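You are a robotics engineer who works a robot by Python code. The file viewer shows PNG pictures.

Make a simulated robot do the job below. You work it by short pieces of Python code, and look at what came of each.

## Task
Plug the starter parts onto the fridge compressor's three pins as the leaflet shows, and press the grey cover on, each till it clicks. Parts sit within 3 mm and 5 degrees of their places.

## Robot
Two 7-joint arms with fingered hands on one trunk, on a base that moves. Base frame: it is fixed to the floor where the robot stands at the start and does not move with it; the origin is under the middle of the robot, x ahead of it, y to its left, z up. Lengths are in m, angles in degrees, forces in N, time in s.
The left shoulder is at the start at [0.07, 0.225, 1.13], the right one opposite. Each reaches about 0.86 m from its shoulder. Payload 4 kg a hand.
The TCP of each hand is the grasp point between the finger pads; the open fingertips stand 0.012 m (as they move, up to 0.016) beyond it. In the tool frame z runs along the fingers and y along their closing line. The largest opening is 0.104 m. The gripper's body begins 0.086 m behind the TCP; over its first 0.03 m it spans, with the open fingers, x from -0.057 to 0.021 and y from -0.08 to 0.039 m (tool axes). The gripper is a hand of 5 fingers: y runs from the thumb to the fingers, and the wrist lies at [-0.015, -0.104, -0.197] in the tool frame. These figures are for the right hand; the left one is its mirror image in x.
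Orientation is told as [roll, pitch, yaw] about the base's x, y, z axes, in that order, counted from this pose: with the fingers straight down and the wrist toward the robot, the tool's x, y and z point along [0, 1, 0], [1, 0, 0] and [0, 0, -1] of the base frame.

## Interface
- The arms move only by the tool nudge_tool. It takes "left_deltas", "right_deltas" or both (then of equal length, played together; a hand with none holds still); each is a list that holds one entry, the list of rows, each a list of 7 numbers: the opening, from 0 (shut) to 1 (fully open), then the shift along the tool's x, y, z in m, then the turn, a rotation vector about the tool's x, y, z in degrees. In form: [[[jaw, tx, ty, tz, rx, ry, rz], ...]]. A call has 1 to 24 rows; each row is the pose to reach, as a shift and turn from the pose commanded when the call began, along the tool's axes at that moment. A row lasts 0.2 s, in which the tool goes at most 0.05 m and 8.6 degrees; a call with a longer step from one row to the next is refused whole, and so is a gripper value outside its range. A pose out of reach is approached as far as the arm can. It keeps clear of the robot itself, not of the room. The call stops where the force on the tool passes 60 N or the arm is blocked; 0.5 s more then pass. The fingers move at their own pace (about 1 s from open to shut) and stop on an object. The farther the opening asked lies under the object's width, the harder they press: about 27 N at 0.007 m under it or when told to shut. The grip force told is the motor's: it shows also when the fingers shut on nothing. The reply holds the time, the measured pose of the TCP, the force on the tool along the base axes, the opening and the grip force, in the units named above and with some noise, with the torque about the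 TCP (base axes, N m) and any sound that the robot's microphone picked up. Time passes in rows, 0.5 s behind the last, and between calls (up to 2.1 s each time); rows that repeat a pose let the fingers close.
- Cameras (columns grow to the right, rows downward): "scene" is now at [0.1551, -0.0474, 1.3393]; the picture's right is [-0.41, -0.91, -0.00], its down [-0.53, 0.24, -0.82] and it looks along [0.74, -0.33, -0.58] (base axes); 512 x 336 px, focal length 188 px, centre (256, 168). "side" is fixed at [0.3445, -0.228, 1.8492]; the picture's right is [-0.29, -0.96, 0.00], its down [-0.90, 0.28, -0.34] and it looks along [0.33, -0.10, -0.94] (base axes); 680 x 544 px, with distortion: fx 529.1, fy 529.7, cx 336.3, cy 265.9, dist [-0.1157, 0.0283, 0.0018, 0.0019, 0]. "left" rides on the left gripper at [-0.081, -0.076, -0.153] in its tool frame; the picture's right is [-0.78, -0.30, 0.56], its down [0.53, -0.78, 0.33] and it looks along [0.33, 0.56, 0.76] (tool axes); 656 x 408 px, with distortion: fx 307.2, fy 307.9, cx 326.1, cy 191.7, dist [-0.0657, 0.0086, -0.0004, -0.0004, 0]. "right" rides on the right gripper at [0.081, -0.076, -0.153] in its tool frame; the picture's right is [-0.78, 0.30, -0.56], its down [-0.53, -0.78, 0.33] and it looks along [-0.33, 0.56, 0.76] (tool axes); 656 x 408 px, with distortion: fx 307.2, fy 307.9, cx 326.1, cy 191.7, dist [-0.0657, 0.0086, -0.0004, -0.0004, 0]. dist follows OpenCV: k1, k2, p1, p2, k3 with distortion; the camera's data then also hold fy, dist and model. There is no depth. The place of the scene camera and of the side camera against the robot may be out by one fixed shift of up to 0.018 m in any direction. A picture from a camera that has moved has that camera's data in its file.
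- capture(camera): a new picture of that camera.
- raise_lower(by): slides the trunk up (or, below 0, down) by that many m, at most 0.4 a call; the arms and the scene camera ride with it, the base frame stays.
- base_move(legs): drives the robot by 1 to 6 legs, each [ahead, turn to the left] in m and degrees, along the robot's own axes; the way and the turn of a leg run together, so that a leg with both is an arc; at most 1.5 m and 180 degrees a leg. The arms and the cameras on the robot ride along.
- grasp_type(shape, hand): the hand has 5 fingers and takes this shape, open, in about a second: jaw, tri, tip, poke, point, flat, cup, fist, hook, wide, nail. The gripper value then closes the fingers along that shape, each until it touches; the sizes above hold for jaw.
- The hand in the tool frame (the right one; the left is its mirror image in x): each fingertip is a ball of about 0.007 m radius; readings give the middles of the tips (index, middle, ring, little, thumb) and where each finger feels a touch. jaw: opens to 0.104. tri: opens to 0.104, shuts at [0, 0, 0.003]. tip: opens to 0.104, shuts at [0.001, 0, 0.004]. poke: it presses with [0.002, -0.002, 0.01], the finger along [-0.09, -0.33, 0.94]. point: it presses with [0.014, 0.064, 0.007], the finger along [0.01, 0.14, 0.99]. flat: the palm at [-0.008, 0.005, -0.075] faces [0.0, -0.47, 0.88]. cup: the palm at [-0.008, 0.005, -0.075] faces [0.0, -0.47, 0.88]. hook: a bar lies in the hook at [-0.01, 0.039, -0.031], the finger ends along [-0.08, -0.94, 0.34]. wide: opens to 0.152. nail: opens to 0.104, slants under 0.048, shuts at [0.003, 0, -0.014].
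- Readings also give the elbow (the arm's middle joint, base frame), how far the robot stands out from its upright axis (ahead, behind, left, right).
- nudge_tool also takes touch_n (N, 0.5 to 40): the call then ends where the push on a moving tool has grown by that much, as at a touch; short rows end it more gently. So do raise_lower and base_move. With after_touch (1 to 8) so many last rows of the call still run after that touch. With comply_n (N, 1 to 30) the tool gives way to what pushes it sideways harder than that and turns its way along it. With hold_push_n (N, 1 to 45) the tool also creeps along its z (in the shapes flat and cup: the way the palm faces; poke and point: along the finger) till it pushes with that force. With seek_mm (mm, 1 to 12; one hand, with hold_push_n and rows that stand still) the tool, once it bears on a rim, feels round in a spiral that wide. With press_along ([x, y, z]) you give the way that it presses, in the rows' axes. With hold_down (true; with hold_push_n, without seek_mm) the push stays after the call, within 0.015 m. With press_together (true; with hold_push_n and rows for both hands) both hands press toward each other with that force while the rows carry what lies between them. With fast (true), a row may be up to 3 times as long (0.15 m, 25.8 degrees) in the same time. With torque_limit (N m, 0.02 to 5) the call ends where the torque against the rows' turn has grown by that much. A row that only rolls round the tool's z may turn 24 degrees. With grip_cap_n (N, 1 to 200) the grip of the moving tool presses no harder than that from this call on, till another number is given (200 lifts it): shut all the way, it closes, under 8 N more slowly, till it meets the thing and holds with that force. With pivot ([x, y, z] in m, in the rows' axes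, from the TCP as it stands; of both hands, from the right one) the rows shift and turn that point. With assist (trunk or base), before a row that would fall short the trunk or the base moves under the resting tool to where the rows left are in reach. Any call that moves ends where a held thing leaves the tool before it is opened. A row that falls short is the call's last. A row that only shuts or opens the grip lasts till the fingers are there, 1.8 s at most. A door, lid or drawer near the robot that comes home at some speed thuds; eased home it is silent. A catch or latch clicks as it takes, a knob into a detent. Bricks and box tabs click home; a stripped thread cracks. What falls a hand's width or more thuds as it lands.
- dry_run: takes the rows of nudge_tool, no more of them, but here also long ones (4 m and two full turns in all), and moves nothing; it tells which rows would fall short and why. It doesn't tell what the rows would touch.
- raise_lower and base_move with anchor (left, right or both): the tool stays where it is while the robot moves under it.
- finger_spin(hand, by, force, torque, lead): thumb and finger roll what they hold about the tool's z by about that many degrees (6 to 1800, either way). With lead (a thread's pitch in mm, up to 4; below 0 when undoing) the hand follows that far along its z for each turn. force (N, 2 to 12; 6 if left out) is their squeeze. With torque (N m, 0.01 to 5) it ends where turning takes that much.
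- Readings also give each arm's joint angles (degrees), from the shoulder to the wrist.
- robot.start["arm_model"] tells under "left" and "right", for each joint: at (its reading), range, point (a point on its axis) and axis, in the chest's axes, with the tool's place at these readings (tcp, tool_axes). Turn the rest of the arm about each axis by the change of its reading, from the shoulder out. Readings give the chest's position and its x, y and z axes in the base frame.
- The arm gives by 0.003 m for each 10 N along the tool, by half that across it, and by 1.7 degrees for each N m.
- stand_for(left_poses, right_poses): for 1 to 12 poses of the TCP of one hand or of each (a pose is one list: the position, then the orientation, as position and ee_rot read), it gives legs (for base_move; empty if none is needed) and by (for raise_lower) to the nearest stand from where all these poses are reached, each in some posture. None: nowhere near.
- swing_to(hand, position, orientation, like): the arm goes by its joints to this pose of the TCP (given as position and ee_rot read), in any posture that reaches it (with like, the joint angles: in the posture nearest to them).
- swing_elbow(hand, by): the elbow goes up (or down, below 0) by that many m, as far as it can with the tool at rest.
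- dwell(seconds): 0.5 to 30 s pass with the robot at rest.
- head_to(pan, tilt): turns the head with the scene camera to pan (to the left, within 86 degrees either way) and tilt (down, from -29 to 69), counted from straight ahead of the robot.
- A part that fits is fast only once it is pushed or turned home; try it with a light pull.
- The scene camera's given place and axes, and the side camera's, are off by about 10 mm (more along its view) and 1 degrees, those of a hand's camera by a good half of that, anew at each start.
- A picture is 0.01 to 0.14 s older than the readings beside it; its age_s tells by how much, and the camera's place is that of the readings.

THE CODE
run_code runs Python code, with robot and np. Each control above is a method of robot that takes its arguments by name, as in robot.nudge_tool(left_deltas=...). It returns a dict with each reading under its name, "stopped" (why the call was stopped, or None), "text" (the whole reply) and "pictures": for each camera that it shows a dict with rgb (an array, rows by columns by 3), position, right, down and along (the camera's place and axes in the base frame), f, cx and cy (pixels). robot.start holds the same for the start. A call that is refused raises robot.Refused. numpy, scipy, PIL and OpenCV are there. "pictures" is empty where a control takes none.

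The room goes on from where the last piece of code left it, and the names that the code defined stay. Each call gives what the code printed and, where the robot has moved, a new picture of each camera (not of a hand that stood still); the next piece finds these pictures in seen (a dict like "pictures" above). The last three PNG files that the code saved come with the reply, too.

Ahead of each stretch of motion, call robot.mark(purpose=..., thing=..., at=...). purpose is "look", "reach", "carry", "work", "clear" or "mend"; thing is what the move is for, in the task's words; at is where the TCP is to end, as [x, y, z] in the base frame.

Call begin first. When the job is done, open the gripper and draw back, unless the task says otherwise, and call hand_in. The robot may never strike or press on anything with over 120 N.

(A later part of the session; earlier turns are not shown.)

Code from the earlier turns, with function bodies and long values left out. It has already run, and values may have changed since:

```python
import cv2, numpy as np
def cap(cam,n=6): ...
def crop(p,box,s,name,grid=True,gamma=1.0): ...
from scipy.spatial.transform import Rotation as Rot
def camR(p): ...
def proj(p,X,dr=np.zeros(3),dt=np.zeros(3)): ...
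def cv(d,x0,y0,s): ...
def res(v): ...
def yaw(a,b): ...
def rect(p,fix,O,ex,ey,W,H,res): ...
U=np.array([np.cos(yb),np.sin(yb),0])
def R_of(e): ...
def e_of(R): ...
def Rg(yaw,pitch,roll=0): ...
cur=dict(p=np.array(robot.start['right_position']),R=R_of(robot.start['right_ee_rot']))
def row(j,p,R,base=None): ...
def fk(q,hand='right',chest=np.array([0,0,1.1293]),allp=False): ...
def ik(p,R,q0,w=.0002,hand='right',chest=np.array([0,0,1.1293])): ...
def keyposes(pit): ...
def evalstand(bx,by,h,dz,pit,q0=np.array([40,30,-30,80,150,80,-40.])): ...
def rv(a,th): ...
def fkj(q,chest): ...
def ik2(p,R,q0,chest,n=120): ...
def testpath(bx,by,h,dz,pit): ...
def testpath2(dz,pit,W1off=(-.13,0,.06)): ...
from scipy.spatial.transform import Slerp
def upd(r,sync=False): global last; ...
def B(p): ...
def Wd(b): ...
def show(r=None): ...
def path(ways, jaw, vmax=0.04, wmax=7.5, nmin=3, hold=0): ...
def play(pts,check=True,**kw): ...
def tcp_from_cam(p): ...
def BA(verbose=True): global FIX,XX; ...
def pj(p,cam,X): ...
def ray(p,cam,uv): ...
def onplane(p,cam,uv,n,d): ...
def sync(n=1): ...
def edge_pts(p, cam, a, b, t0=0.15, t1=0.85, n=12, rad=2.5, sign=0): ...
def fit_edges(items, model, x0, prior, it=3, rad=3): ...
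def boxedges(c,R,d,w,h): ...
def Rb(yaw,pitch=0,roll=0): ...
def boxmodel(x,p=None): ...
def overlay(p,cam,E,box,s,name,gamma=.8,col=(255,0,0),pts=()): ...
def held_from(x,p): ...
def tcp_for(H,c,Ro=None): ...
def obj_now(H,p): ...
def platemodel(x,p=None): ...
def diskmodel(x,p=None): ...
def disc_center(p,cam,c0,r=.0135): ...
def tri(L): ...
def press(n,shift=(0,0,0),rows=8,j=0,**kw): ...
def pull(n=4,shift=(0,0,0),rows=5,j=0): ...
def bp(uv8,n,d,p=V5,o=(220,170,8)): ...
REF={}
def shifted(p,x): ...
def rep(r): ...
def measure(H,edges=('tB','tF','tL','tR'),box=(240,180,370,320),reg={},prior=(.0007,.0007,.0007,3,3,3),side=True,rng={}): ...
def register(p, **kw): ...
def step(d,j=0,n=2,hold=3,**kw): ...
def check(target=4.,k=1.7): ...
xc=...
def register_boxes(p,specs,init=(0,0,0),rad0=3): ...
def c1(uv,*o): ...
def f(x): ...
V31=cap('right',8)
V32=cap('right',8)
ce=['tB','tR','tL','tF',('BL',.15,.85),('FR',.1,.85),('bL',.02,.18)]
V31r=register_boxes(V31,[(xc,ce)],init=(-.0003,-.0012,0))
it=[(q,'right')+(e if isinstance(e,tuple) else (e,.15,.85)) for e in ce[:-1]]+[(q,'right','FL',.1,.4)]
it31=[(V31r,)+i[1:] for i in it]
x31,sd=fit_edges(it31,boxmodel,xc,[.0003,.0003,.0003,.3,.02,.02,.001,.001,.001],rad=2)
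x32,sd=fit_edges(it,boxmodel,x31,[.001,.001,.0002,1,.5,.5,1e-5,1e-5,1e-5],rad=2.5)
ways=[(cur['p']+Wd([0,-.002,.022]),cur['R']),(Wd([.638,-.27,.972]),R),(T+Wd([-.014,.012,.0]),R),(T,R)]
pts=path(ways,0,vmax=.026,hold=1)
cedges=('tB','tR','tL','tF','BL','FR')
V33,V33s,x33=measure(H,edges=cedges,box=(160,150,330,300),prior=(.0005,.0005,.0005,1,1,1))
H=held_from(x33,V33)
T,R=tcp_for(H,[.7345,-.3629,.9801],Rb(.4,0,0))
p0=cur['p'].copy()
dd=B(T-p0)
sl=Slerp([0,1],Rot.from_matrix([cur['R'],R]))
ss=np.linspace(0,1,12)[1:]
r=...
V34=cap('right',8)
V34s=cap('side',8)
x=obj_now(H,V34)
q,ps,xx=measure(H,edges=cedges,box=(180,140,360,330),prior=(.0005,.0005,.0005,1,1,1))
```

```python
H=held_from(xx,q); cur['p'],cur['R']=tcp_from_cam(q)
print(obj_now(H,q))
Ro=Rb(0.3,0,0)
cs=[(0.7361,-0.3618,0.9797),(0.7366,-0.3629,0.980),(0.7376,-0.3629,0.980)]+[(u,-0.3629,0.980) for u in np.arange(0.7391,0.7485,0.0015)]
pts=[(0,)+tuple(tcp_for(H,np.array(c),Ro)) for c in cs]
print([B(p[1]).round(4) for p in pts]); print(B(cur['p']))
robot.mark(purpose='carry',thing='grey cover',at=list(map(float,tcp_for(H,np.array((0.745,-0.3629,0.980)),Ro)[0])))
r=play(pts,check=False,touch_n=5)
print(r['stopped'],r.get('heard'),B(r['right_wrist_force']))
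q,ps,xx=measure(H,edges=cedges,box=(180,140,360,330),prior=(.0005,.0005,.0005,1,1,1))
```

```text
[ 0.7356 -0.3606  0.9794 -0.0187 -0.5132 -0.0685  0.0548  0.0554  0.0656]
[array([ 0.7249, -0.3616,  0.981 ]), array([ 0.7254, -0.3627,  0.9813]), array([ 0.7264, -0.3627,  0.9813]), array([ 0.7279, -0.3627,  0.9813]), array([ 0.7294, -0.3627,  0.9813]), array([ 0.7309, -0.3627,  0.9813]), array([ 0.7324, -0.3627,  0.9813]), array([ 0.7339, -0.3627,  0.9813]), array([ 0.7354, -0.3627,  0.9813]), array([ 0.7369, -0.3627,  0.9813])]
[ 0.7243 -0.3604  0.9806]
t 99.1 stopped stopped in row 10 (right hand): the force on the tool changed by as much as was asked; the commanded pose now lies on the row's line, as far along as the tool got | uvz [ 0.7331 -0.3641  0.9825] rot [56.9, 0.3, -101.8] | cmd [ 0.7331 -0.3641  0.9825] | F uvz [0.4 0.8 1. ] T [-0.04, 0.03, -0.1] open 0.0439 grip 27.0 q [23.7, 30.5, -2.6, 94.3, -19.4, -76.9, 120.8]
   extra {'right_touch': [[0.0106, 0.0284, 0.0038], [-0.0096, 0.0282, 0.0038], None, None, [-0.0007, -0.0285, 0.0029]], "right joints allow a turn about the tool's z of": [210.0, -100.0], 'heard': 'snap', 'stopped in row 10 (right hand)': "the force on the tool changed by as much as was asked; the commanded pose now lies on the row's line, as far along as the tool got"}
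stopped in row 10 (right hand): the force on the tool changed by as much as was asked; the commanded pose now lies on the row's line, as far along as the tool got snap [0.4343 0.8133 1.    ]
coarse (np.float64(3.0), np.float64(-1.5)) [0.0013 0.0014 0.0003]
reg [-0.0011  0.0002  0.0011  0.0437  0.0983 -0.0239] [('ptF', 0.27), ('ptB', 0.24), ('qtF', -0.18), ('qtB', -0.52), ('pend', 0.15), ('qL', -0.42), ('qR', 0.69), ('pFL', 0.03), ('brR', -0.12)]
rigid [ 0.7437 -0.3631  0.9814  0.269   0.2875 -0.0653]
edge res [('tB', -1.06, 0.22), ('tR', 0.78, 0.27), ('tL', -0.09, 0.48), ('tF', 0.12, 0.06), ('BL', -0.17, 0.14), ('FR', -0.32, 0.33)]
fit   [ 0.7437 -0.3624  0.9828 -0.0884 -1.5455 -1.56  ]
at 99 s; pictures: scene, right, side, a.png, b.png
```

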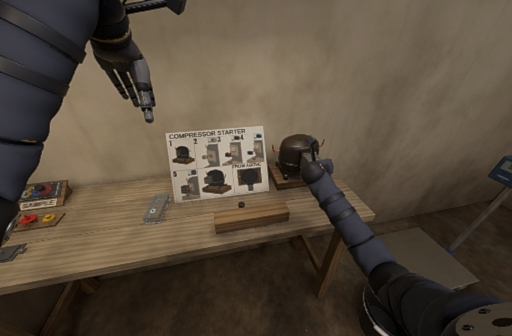

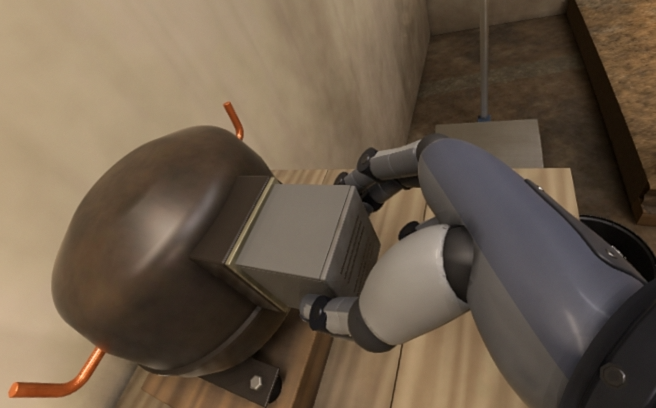

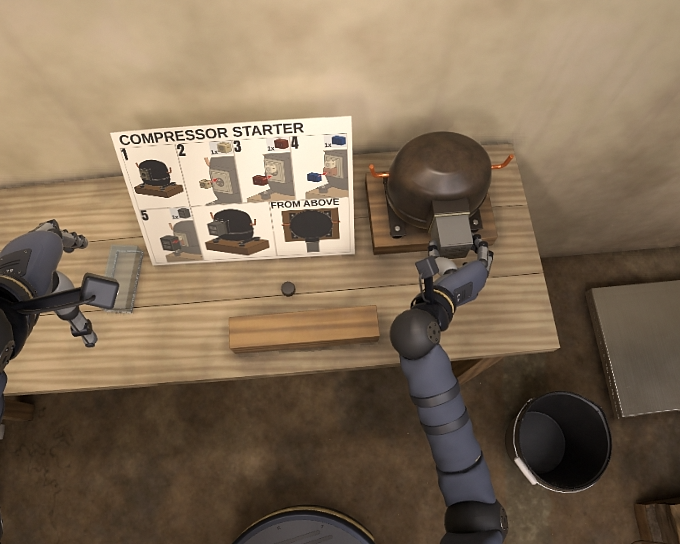

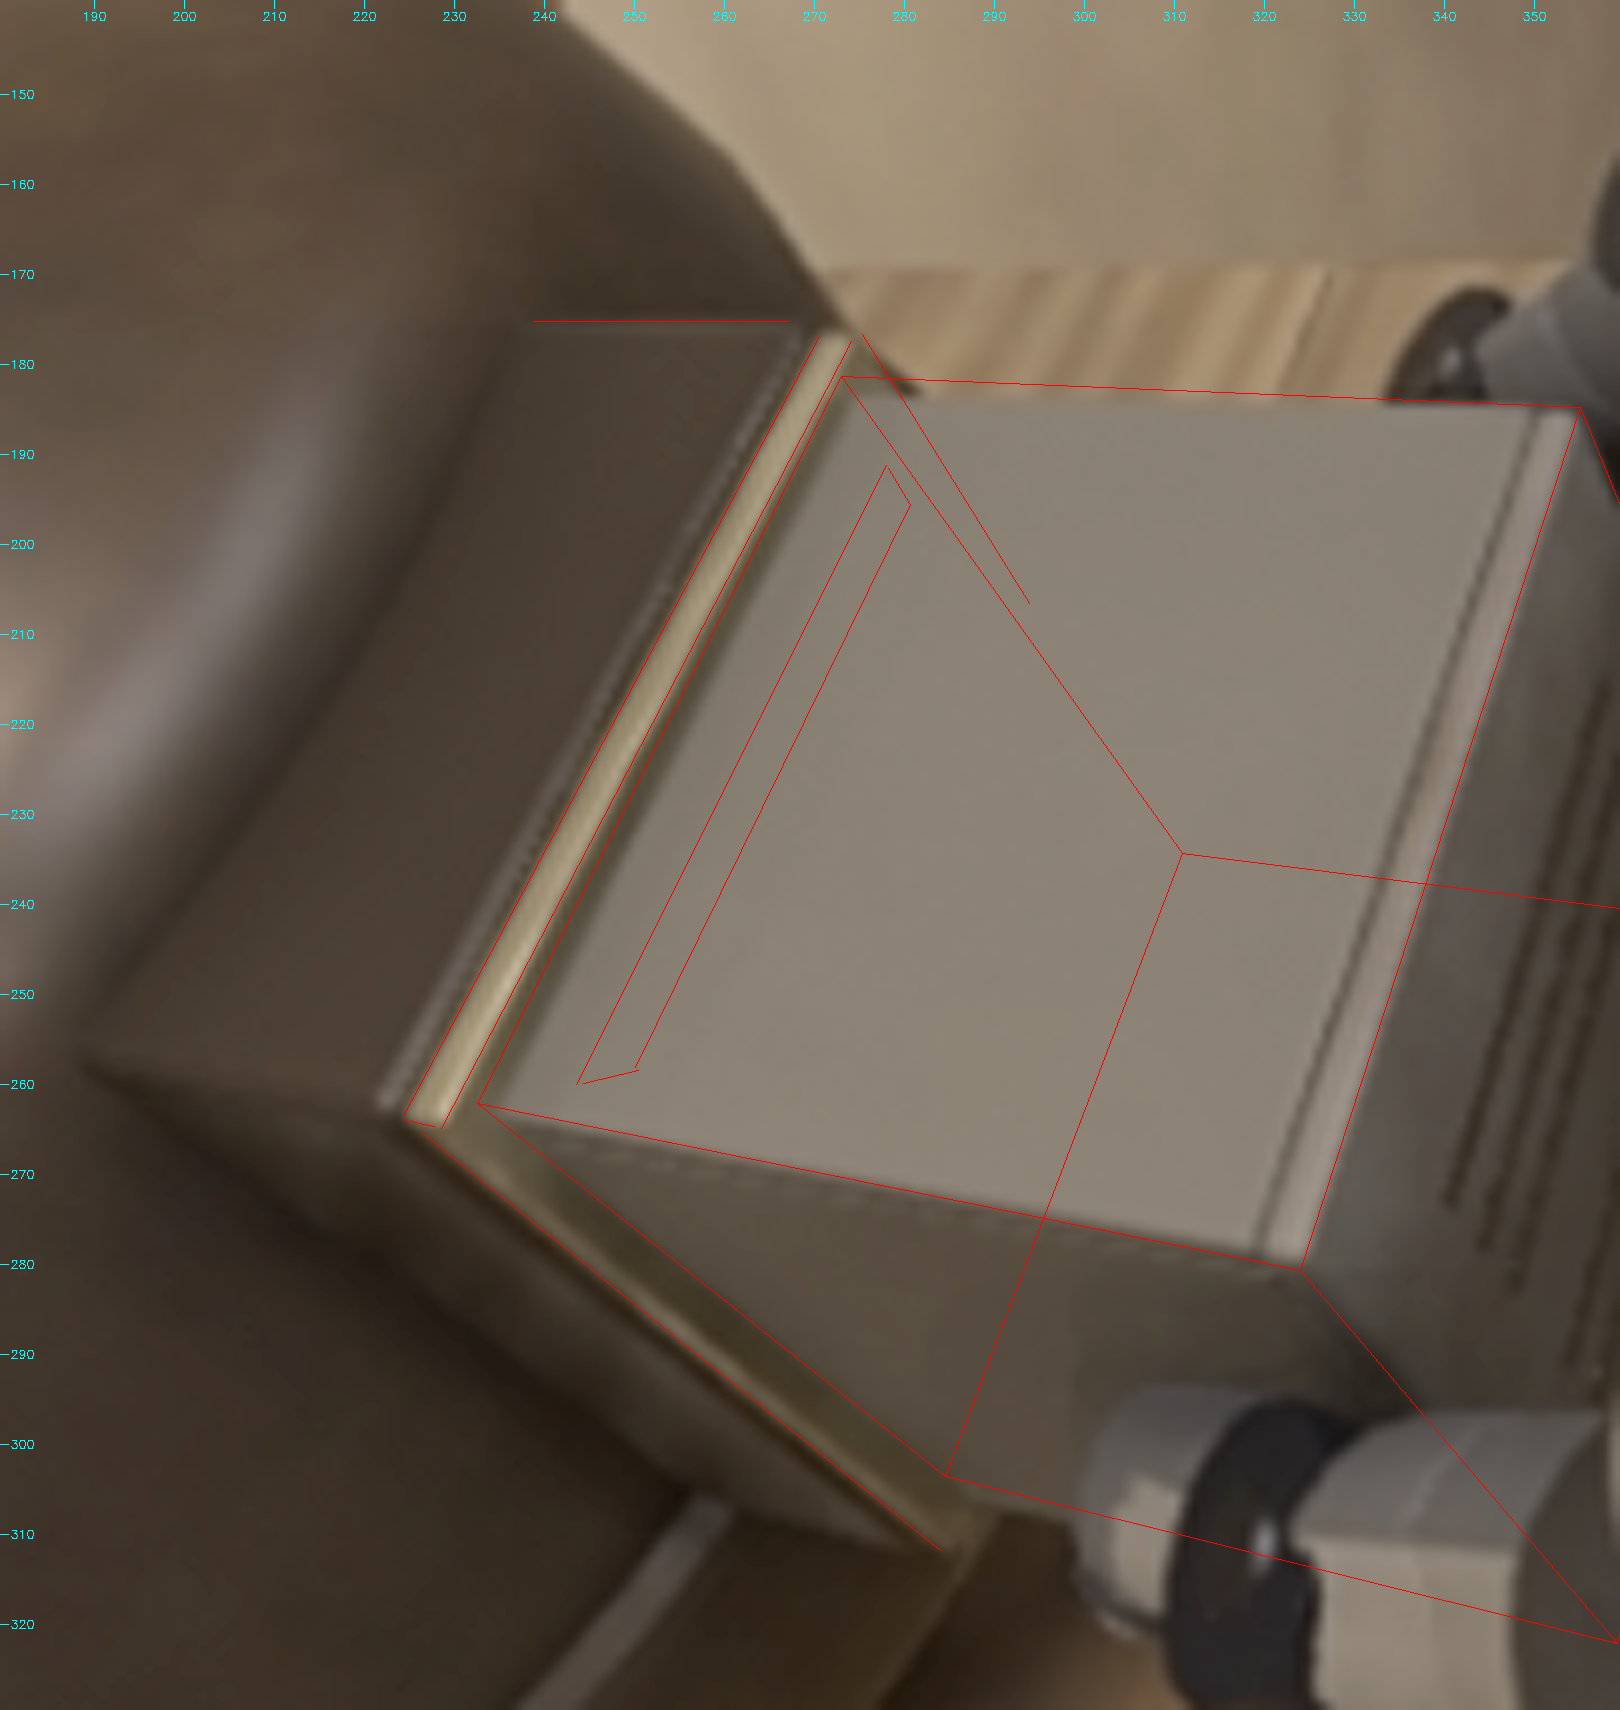

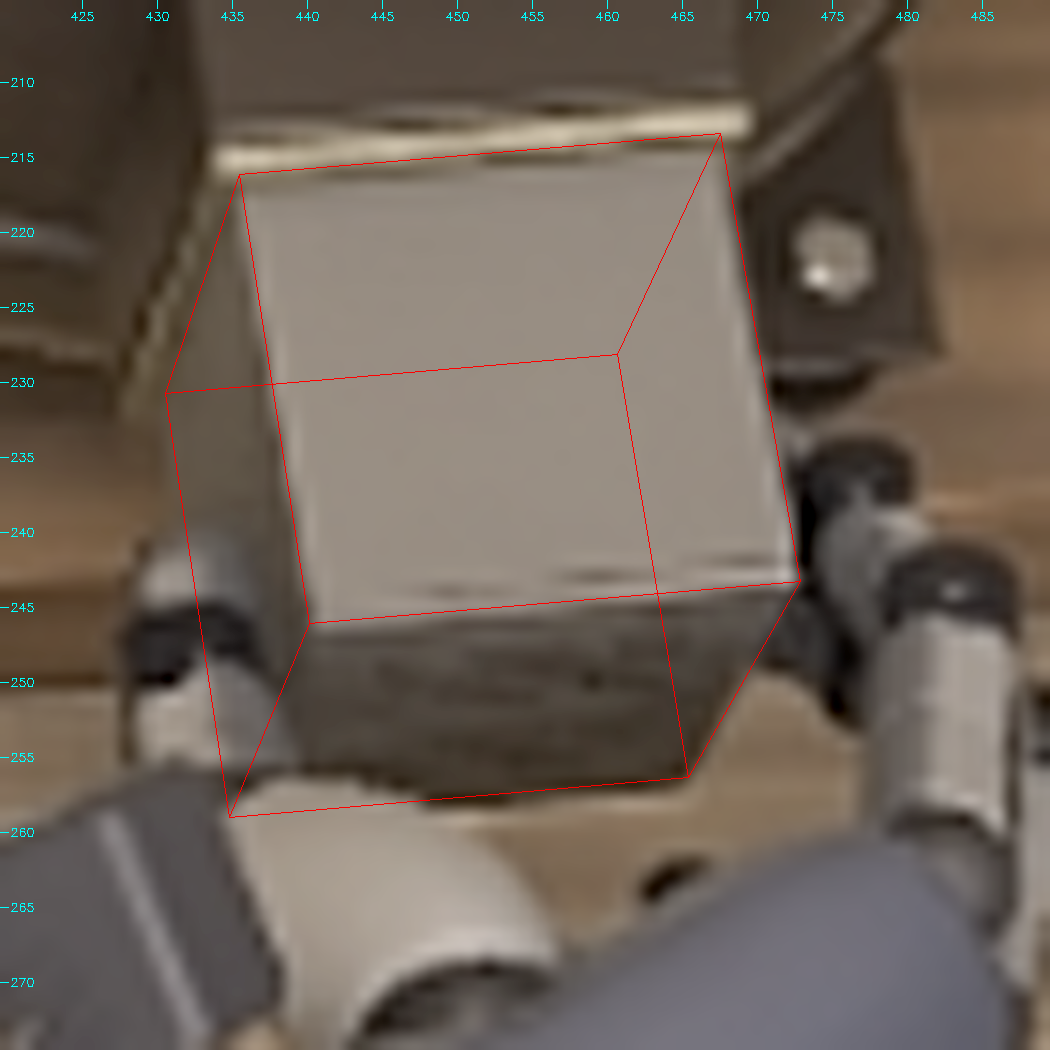

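```python
robot.mark(purpose='work',thing='grey cover',at=list(map(float,cur['p']+Wd([0.001,0,0]))))
r=press(22,rows=9)
print(r.get('heard'),B(r['right_wrist_force']))
p=cap('right',4); crop(p,(180,140,360,330),8,'a.png') if False else None
```

```text
t 101.1 stopped None | uvz [ 0.7367 -0.3658  0.9836] rot [56.4, 0.8, -102.2] | cmd [ 0.7367 -0.3658  0.9836] | F uvz [-21.   2.   1.] T [0.19, 0.04, -0.1] open 0.0448 grip 26.9 q [25.0, 30.1, -2.7, 92.4, -19.3, -76.6, 120.4]
   extra {'left_mean force': [-0.13, 0.0, -0.06], 'right_mean force': [-15.55, 6.13, 1.21], 'right_touch': [[0.0073, 0.0258, 0.0034], [-0.0105, 0.0272, 0.0028], None, None, [-0.0017, -0.029, 0.0033]], "right joints allow a turn about the tool's z of": [200.0, -350.0]}
['clock: 101.1']
None [-21.0304   1.9955   1.    ]
at 101 s; pictures: scene, left, side
```

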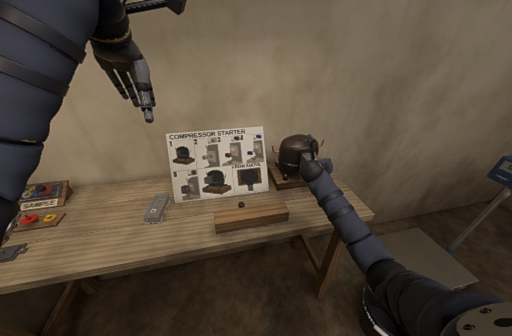

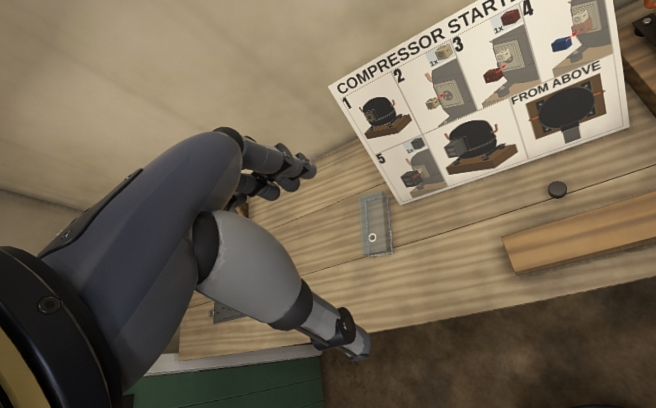

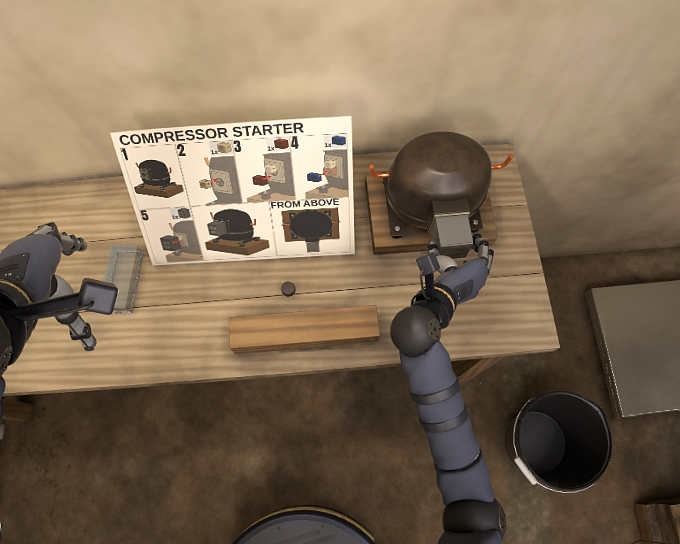

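```python
robot.mark(purpose='work',thing='grey cover',at=list(map(float,cur['p']+Wd([-0.004,0,0]))))
r=check(4)
print(r.get('heard'))
p=cap('right',6); overlay(p,'right',[],(180,140,360,330),6,'a.png')
```

```text
t 102.2 stopped None | uvz [ 0.7358 -0.3657  0.9828] rot [56.7, 0.5, -101.9] | cmd [ 0.7293 -0.3658  0.9836] | F uvz [-10.3   1.1   1.6] T [0.06, 0.0, -0.03] open 0.0446 grip 27.3 q [24.2, 30.2, -2.3, 93.5, -19.4, -76.6, 120.4]
   extra {'right_touch': [[0.0087, 0.0262, 0.003], [-0.01, 0.0269, 0.0024], None, None, [-0.0026, -0.0298, 0.0025]], "right joints allow a turn about the tool's z of": [210.0, -350.0]}
   mean F [-10.28   1.1    1.6 ] heard None
t 103.7 stopped None | uvz [ 0.7331 -0.3653  0.9821] rot [56.9, 0.3, -101.7] | cmd [ 0.7227 -0.3656  0.9839] | F uvz [ 3.3 -0.4  2.5] T [-0.06, -0.02, -0.05] open 0.05 grip 7.8 q [23.4, 30.3, -2.1, 94.6, -19.5, -76.7, 120.4]
   extra {'left_mean force': [-0.29, 0.06, -0.17], 'right_mean force': [3.18, -0.58, 2.28], 'right_touch': [[0.0096, 0.0269, 0.0033], [-0.0078, 0.0272, 0.0041], None, None, [-0.0001, -0.0286, 0.0038]], "right joints allow a turn about the tool's z of": [210.0, -100.0]}
   mean F [3.23 0.12 2.28] heard None
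None
at 104 s; pictures: scene, right, left, side, a.png
```

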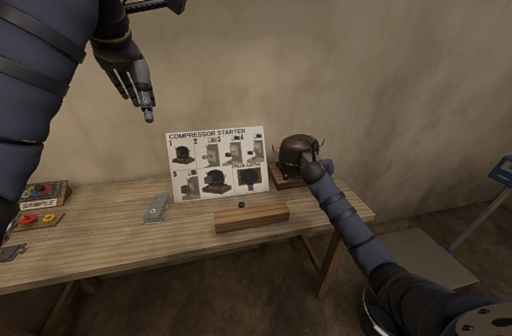

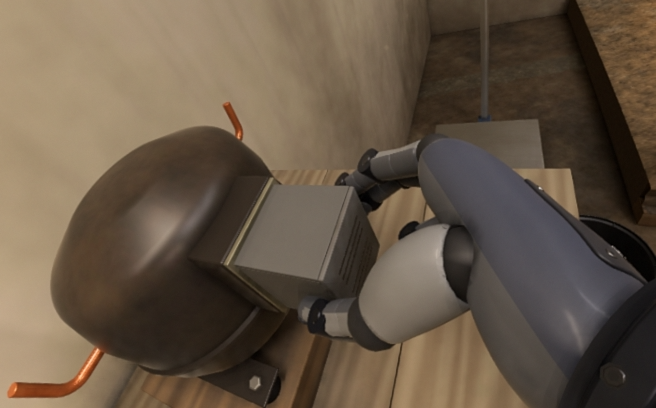

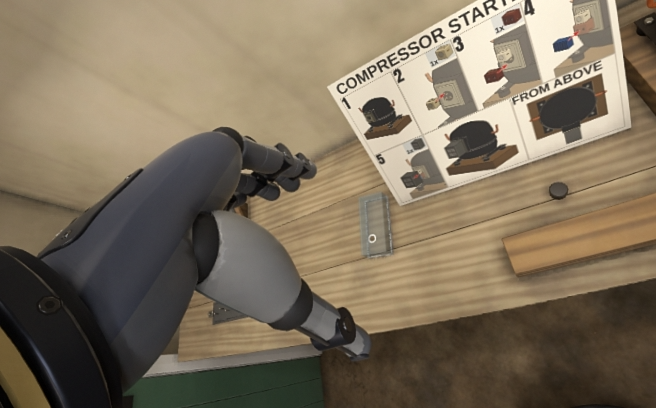

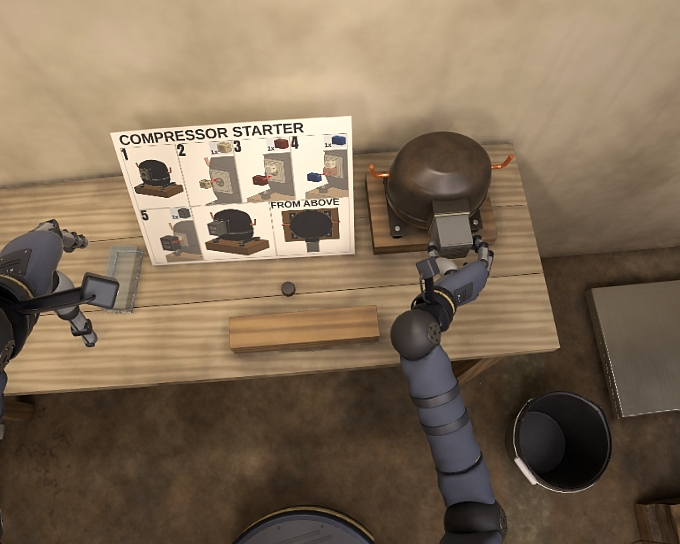

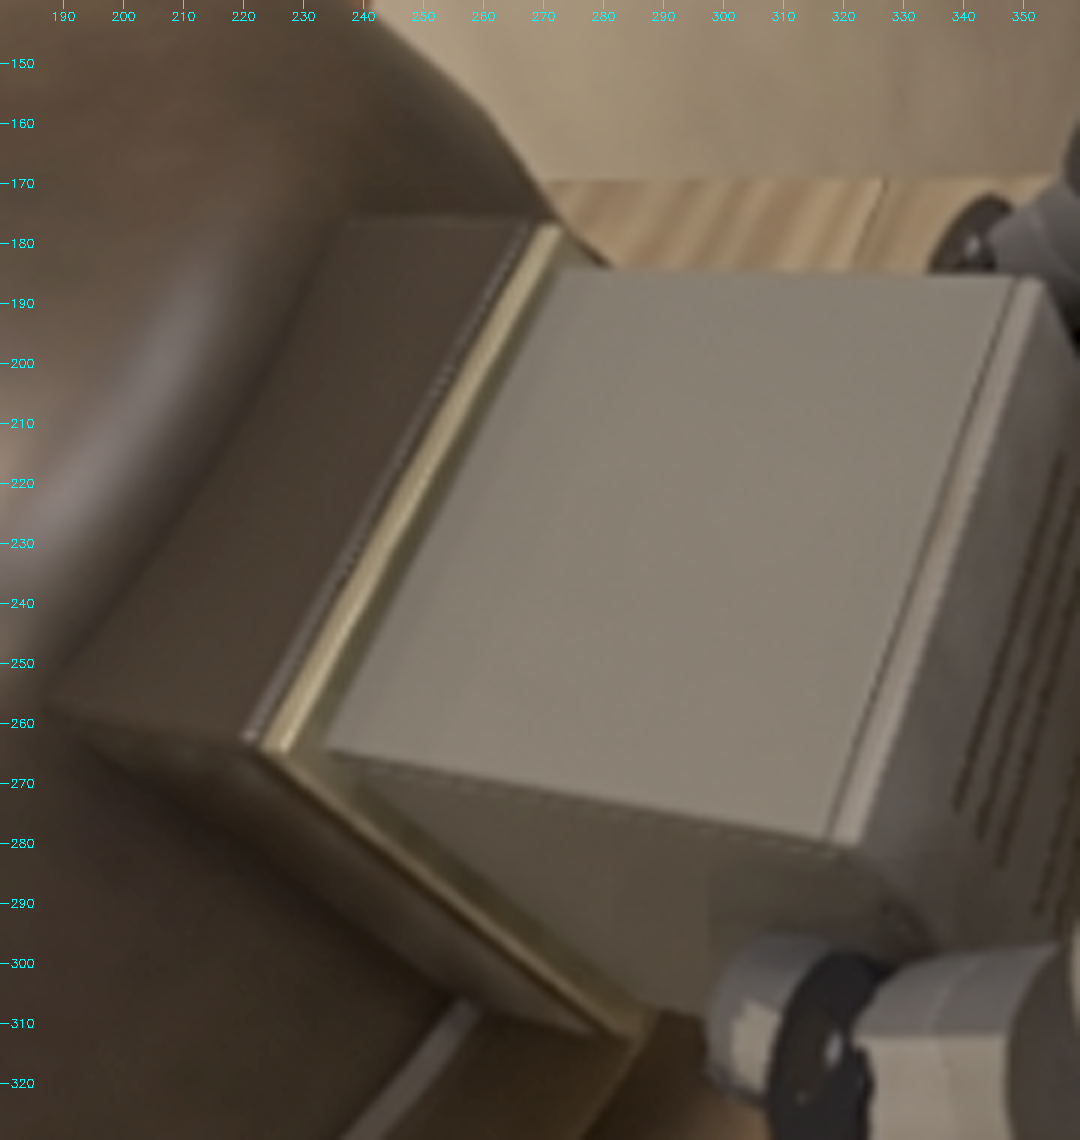

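```python
p0=cur['p']+Wd([0.002,0,-0.0005]); R0=cur['R'].copy()
end=p0+Wd([-0.11,0,0.04])
robot.mark(purpose='clear',thing='grey cover',at=list(map(float,end)))
pts=[(0.52,p0,R0),(0.66,p0,R0),(0.76,p0,R0)]
for d,zz in ((-0.004,0),(-0.014,0.001),(-0.03,0.004),(-0.05,0.011),(-0.072,0.021),(-0.092,0.031),(-0.105,0.038),(-0.11,0.04)):
    pts.append((0.8,p0+Wd([d,0,zz]),R0))
r=play(pts,check=True)
print(r['stopped'],r.get('heard'))
pe=cap('right',6); pse=cap('side',6)
overlay(pe,'right',[],(150,80,400,320),5,'a.png'); overlay(pse,'side',[],(400,180,510,290),9,'b.png')
```

```text
t 107.1 stopped None | uvz [ 0.6257 -0.3661  1.0195] rot [56.7, 0.5, -101.8] | cmd [ 0.6147 -0.3656  1.0234] | F uvz [ 0.7  0.4 -0.1] T [-0.02, 0.01, -0.01] open 0.0852 grip 0.1 q [8.6, 33.2, 6.5, 120.8, -15.4, -90.0, 116.5]
   extra {"right joints allow a turn about the tool's z of": [240.0, -360.0]}
None None
at 107 s; pictures: scene, right, side, a.png, b.png
```

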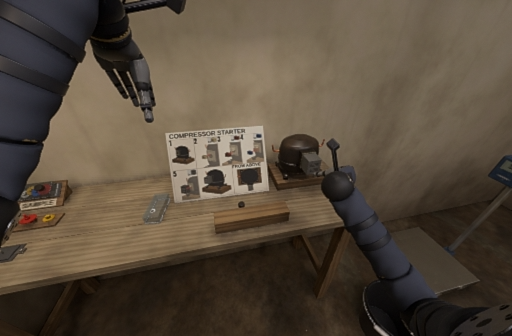

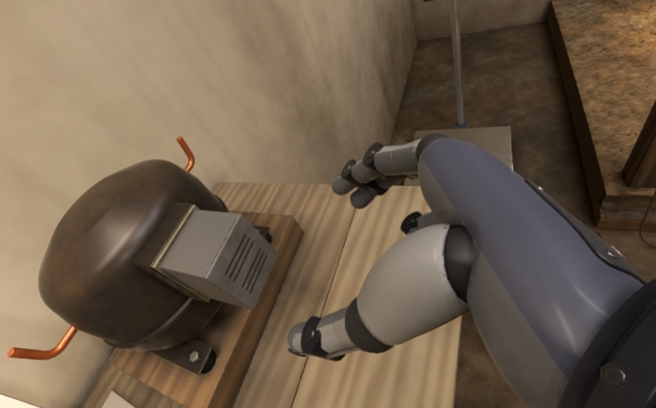

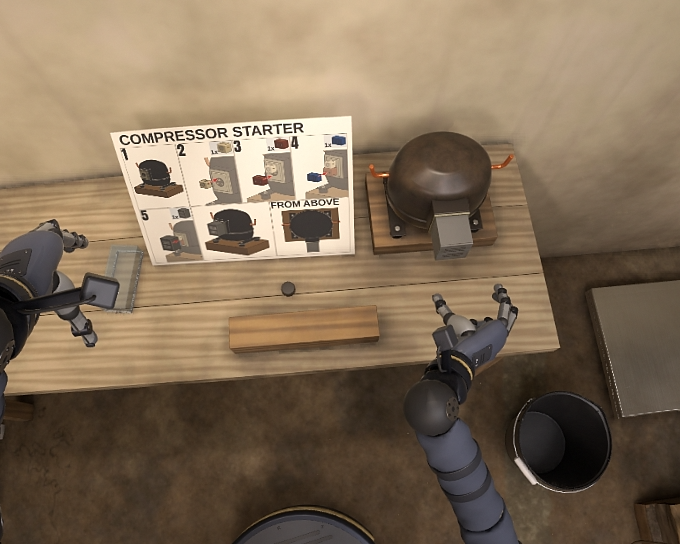

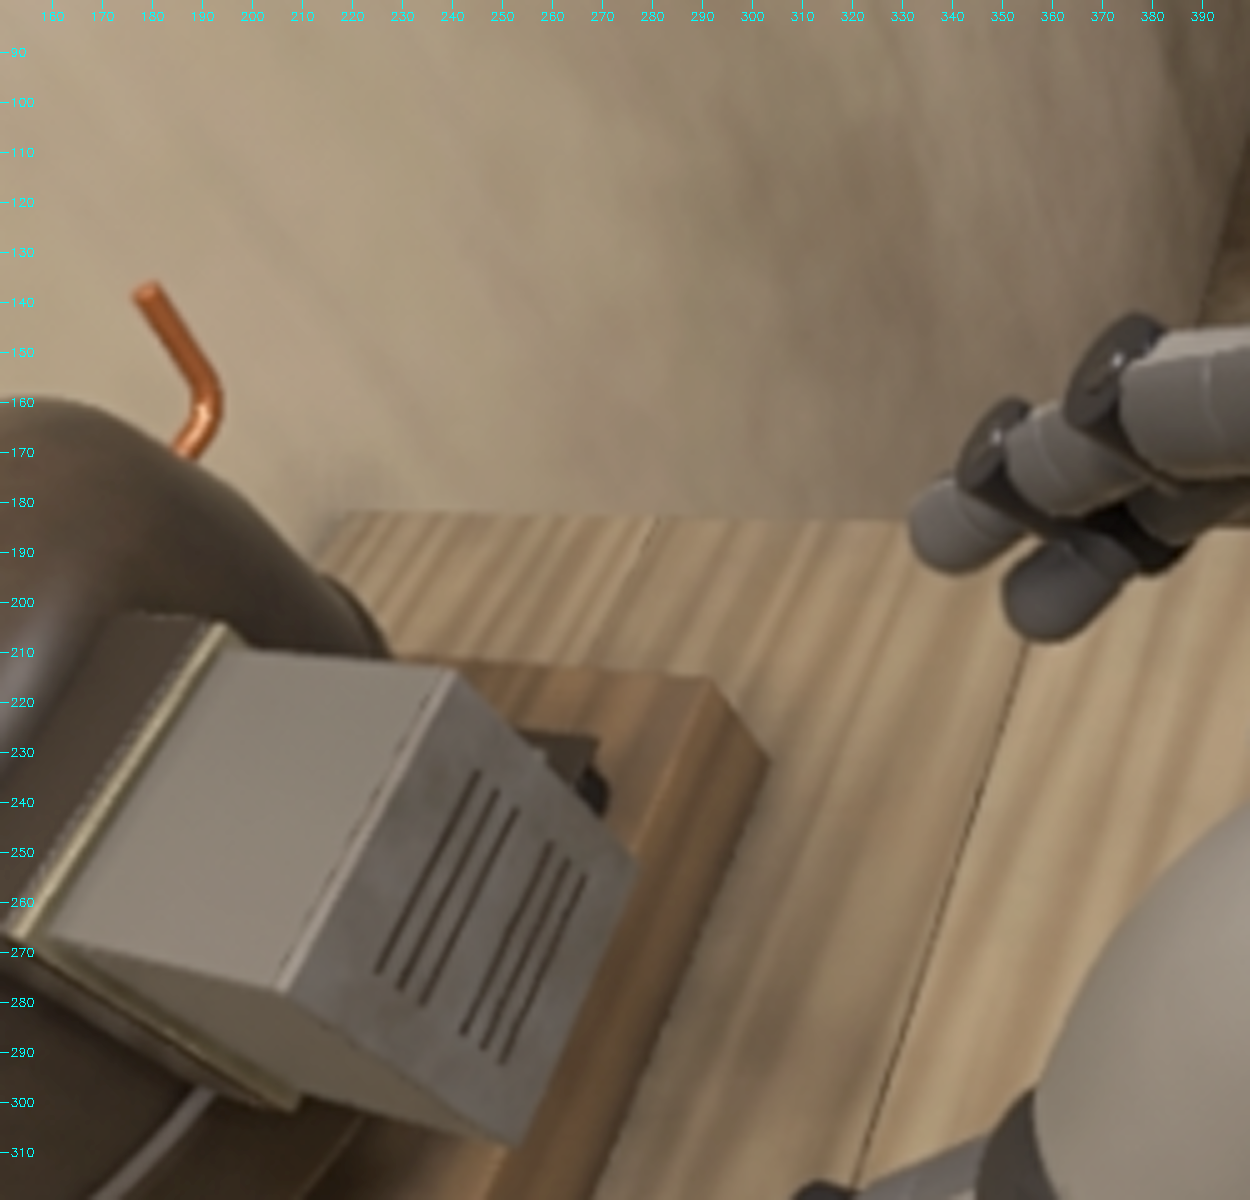

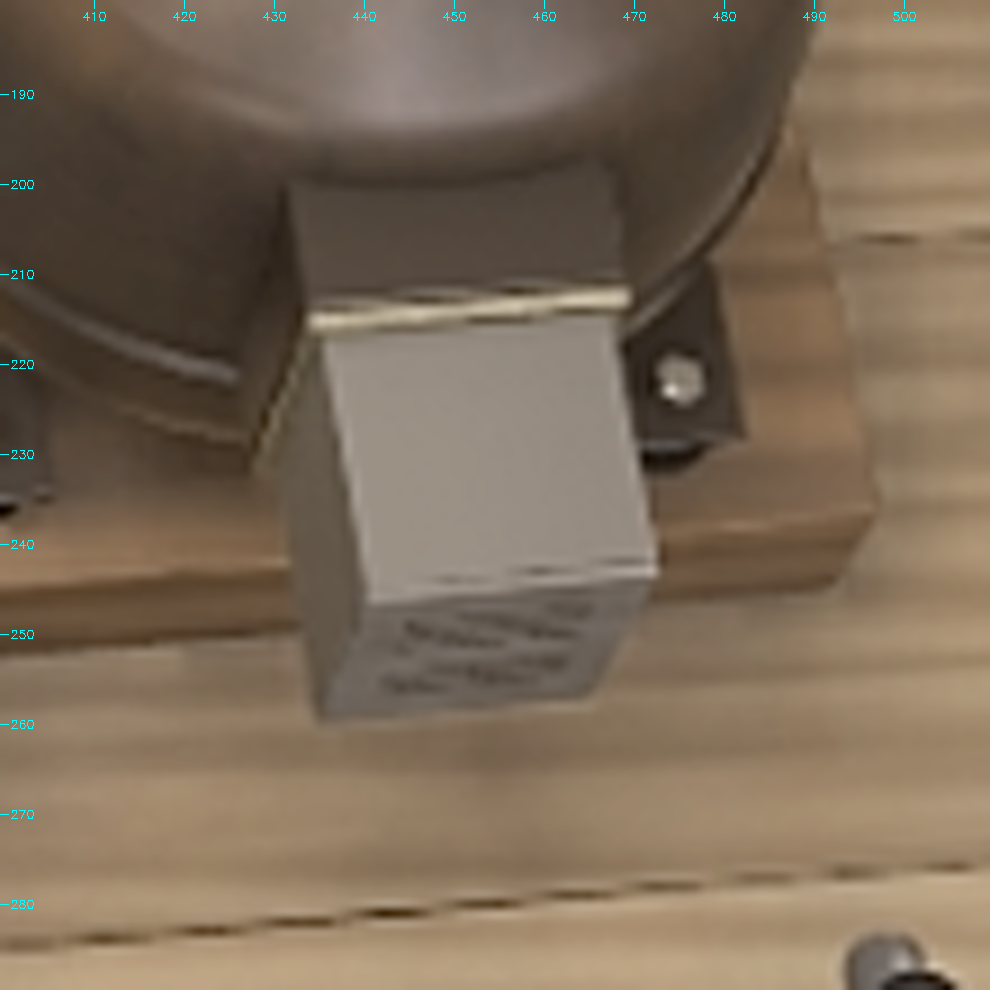

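```python
from PIL import Image
s0=robot.start['pictures']['side']['rgb']; s1=pse['rgb'].astype(np.uint8)
Image.fromarray(np.hstack([s0[100:400,:600],s1[100:400,:600]])).resize((1920,480),Image.LANCZOS).save('c.png')
xt=np.r_[0.745,-0.3629,0.980,0.3,0,0,xc[-3:]]
it=[(pse,'side',e,.15,.85) for e in ('tF','tL','tR')]
overlay(pse,'side',boxmodel(xt),(420,205,490,275),12,'b.png')
keep={k:REF[k] for k in REF}
try:
    qe=register(pe)
    overlay(qe,'right',list(REF.values())+list(boxmodel(xt).values()),(140,190,290,320),8,'a.png')
except Exception as e: print(e)
```

```text
coarse (np.float64(3.0), np.float64(-0.5)) [0.0014 0.0014 0.0013]
reg [-0.0006 -0.0003  0.0003  0.1184  0.0288 -0.0267] [('ptF', 0.54), ('ptB', 0.37), ('qtF', -0.68), ('qtB', -0.99), ('pend', -0.02), ('qL', 0.9), ('qR', 0.43), ('pFL', -0.02), ('brR', -0.19)]
at 107 s; pictures: c.png, b.png, a.png
```

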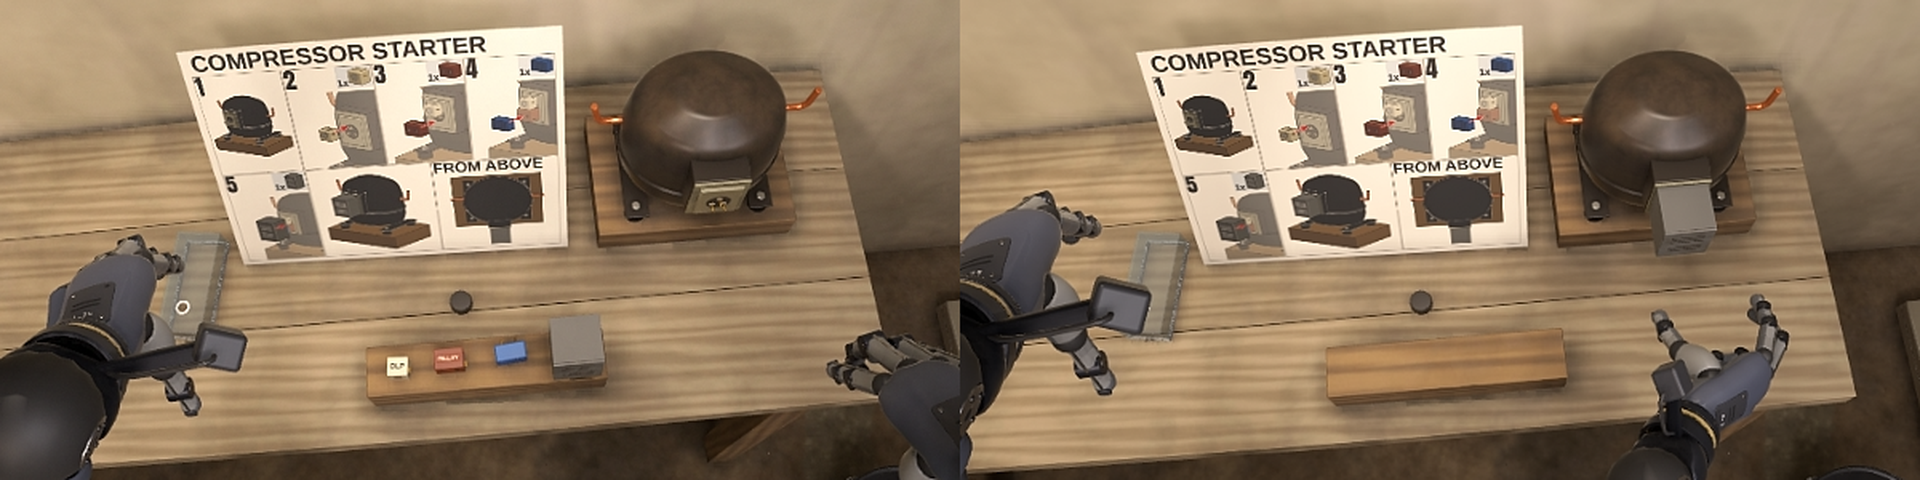

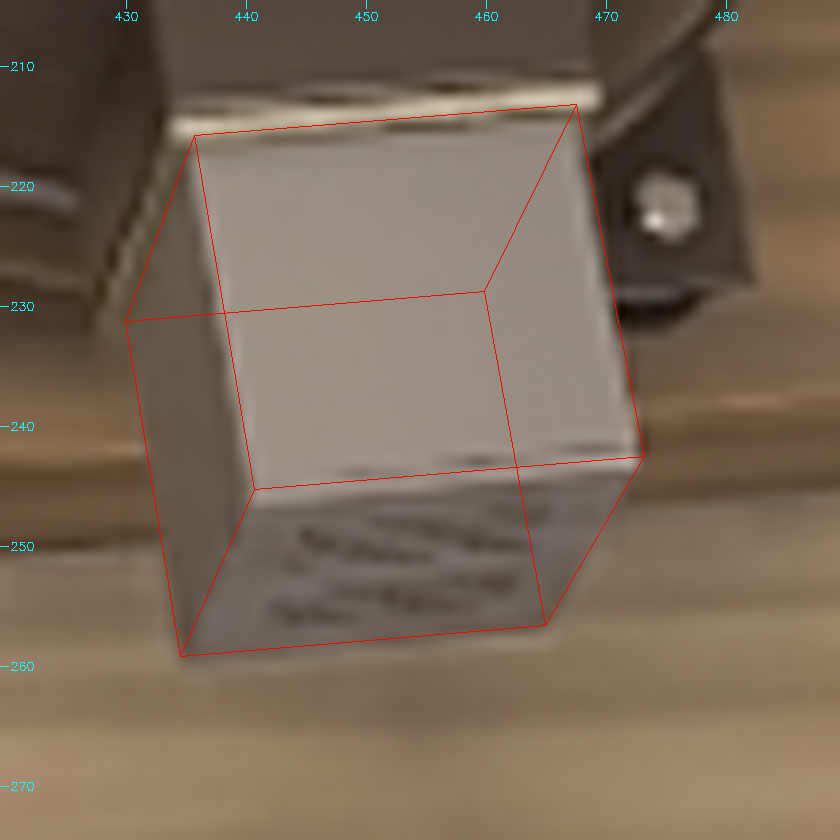

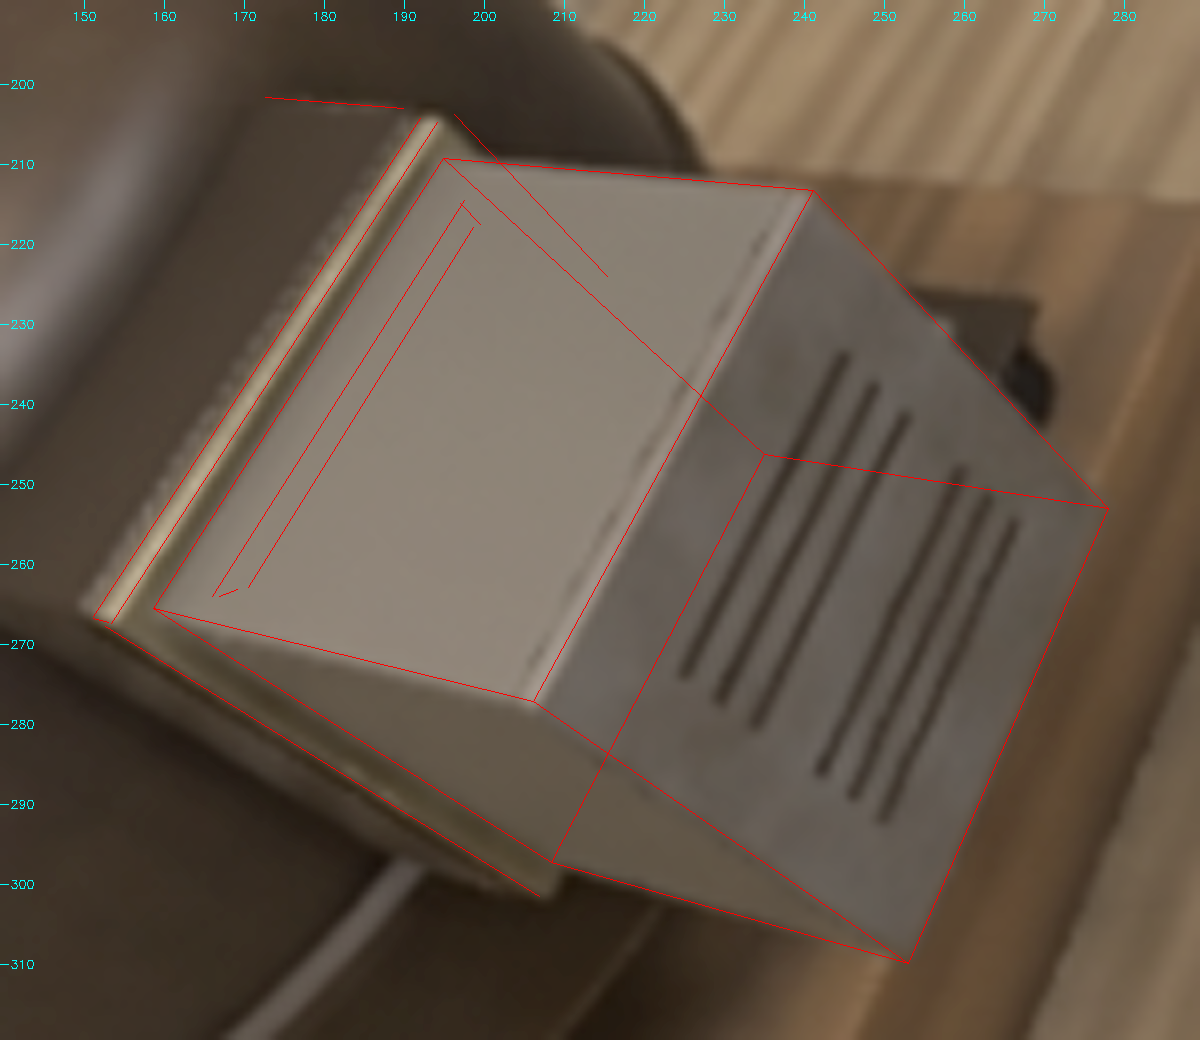

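Request:
hand_in()

```text
Handed in.
```

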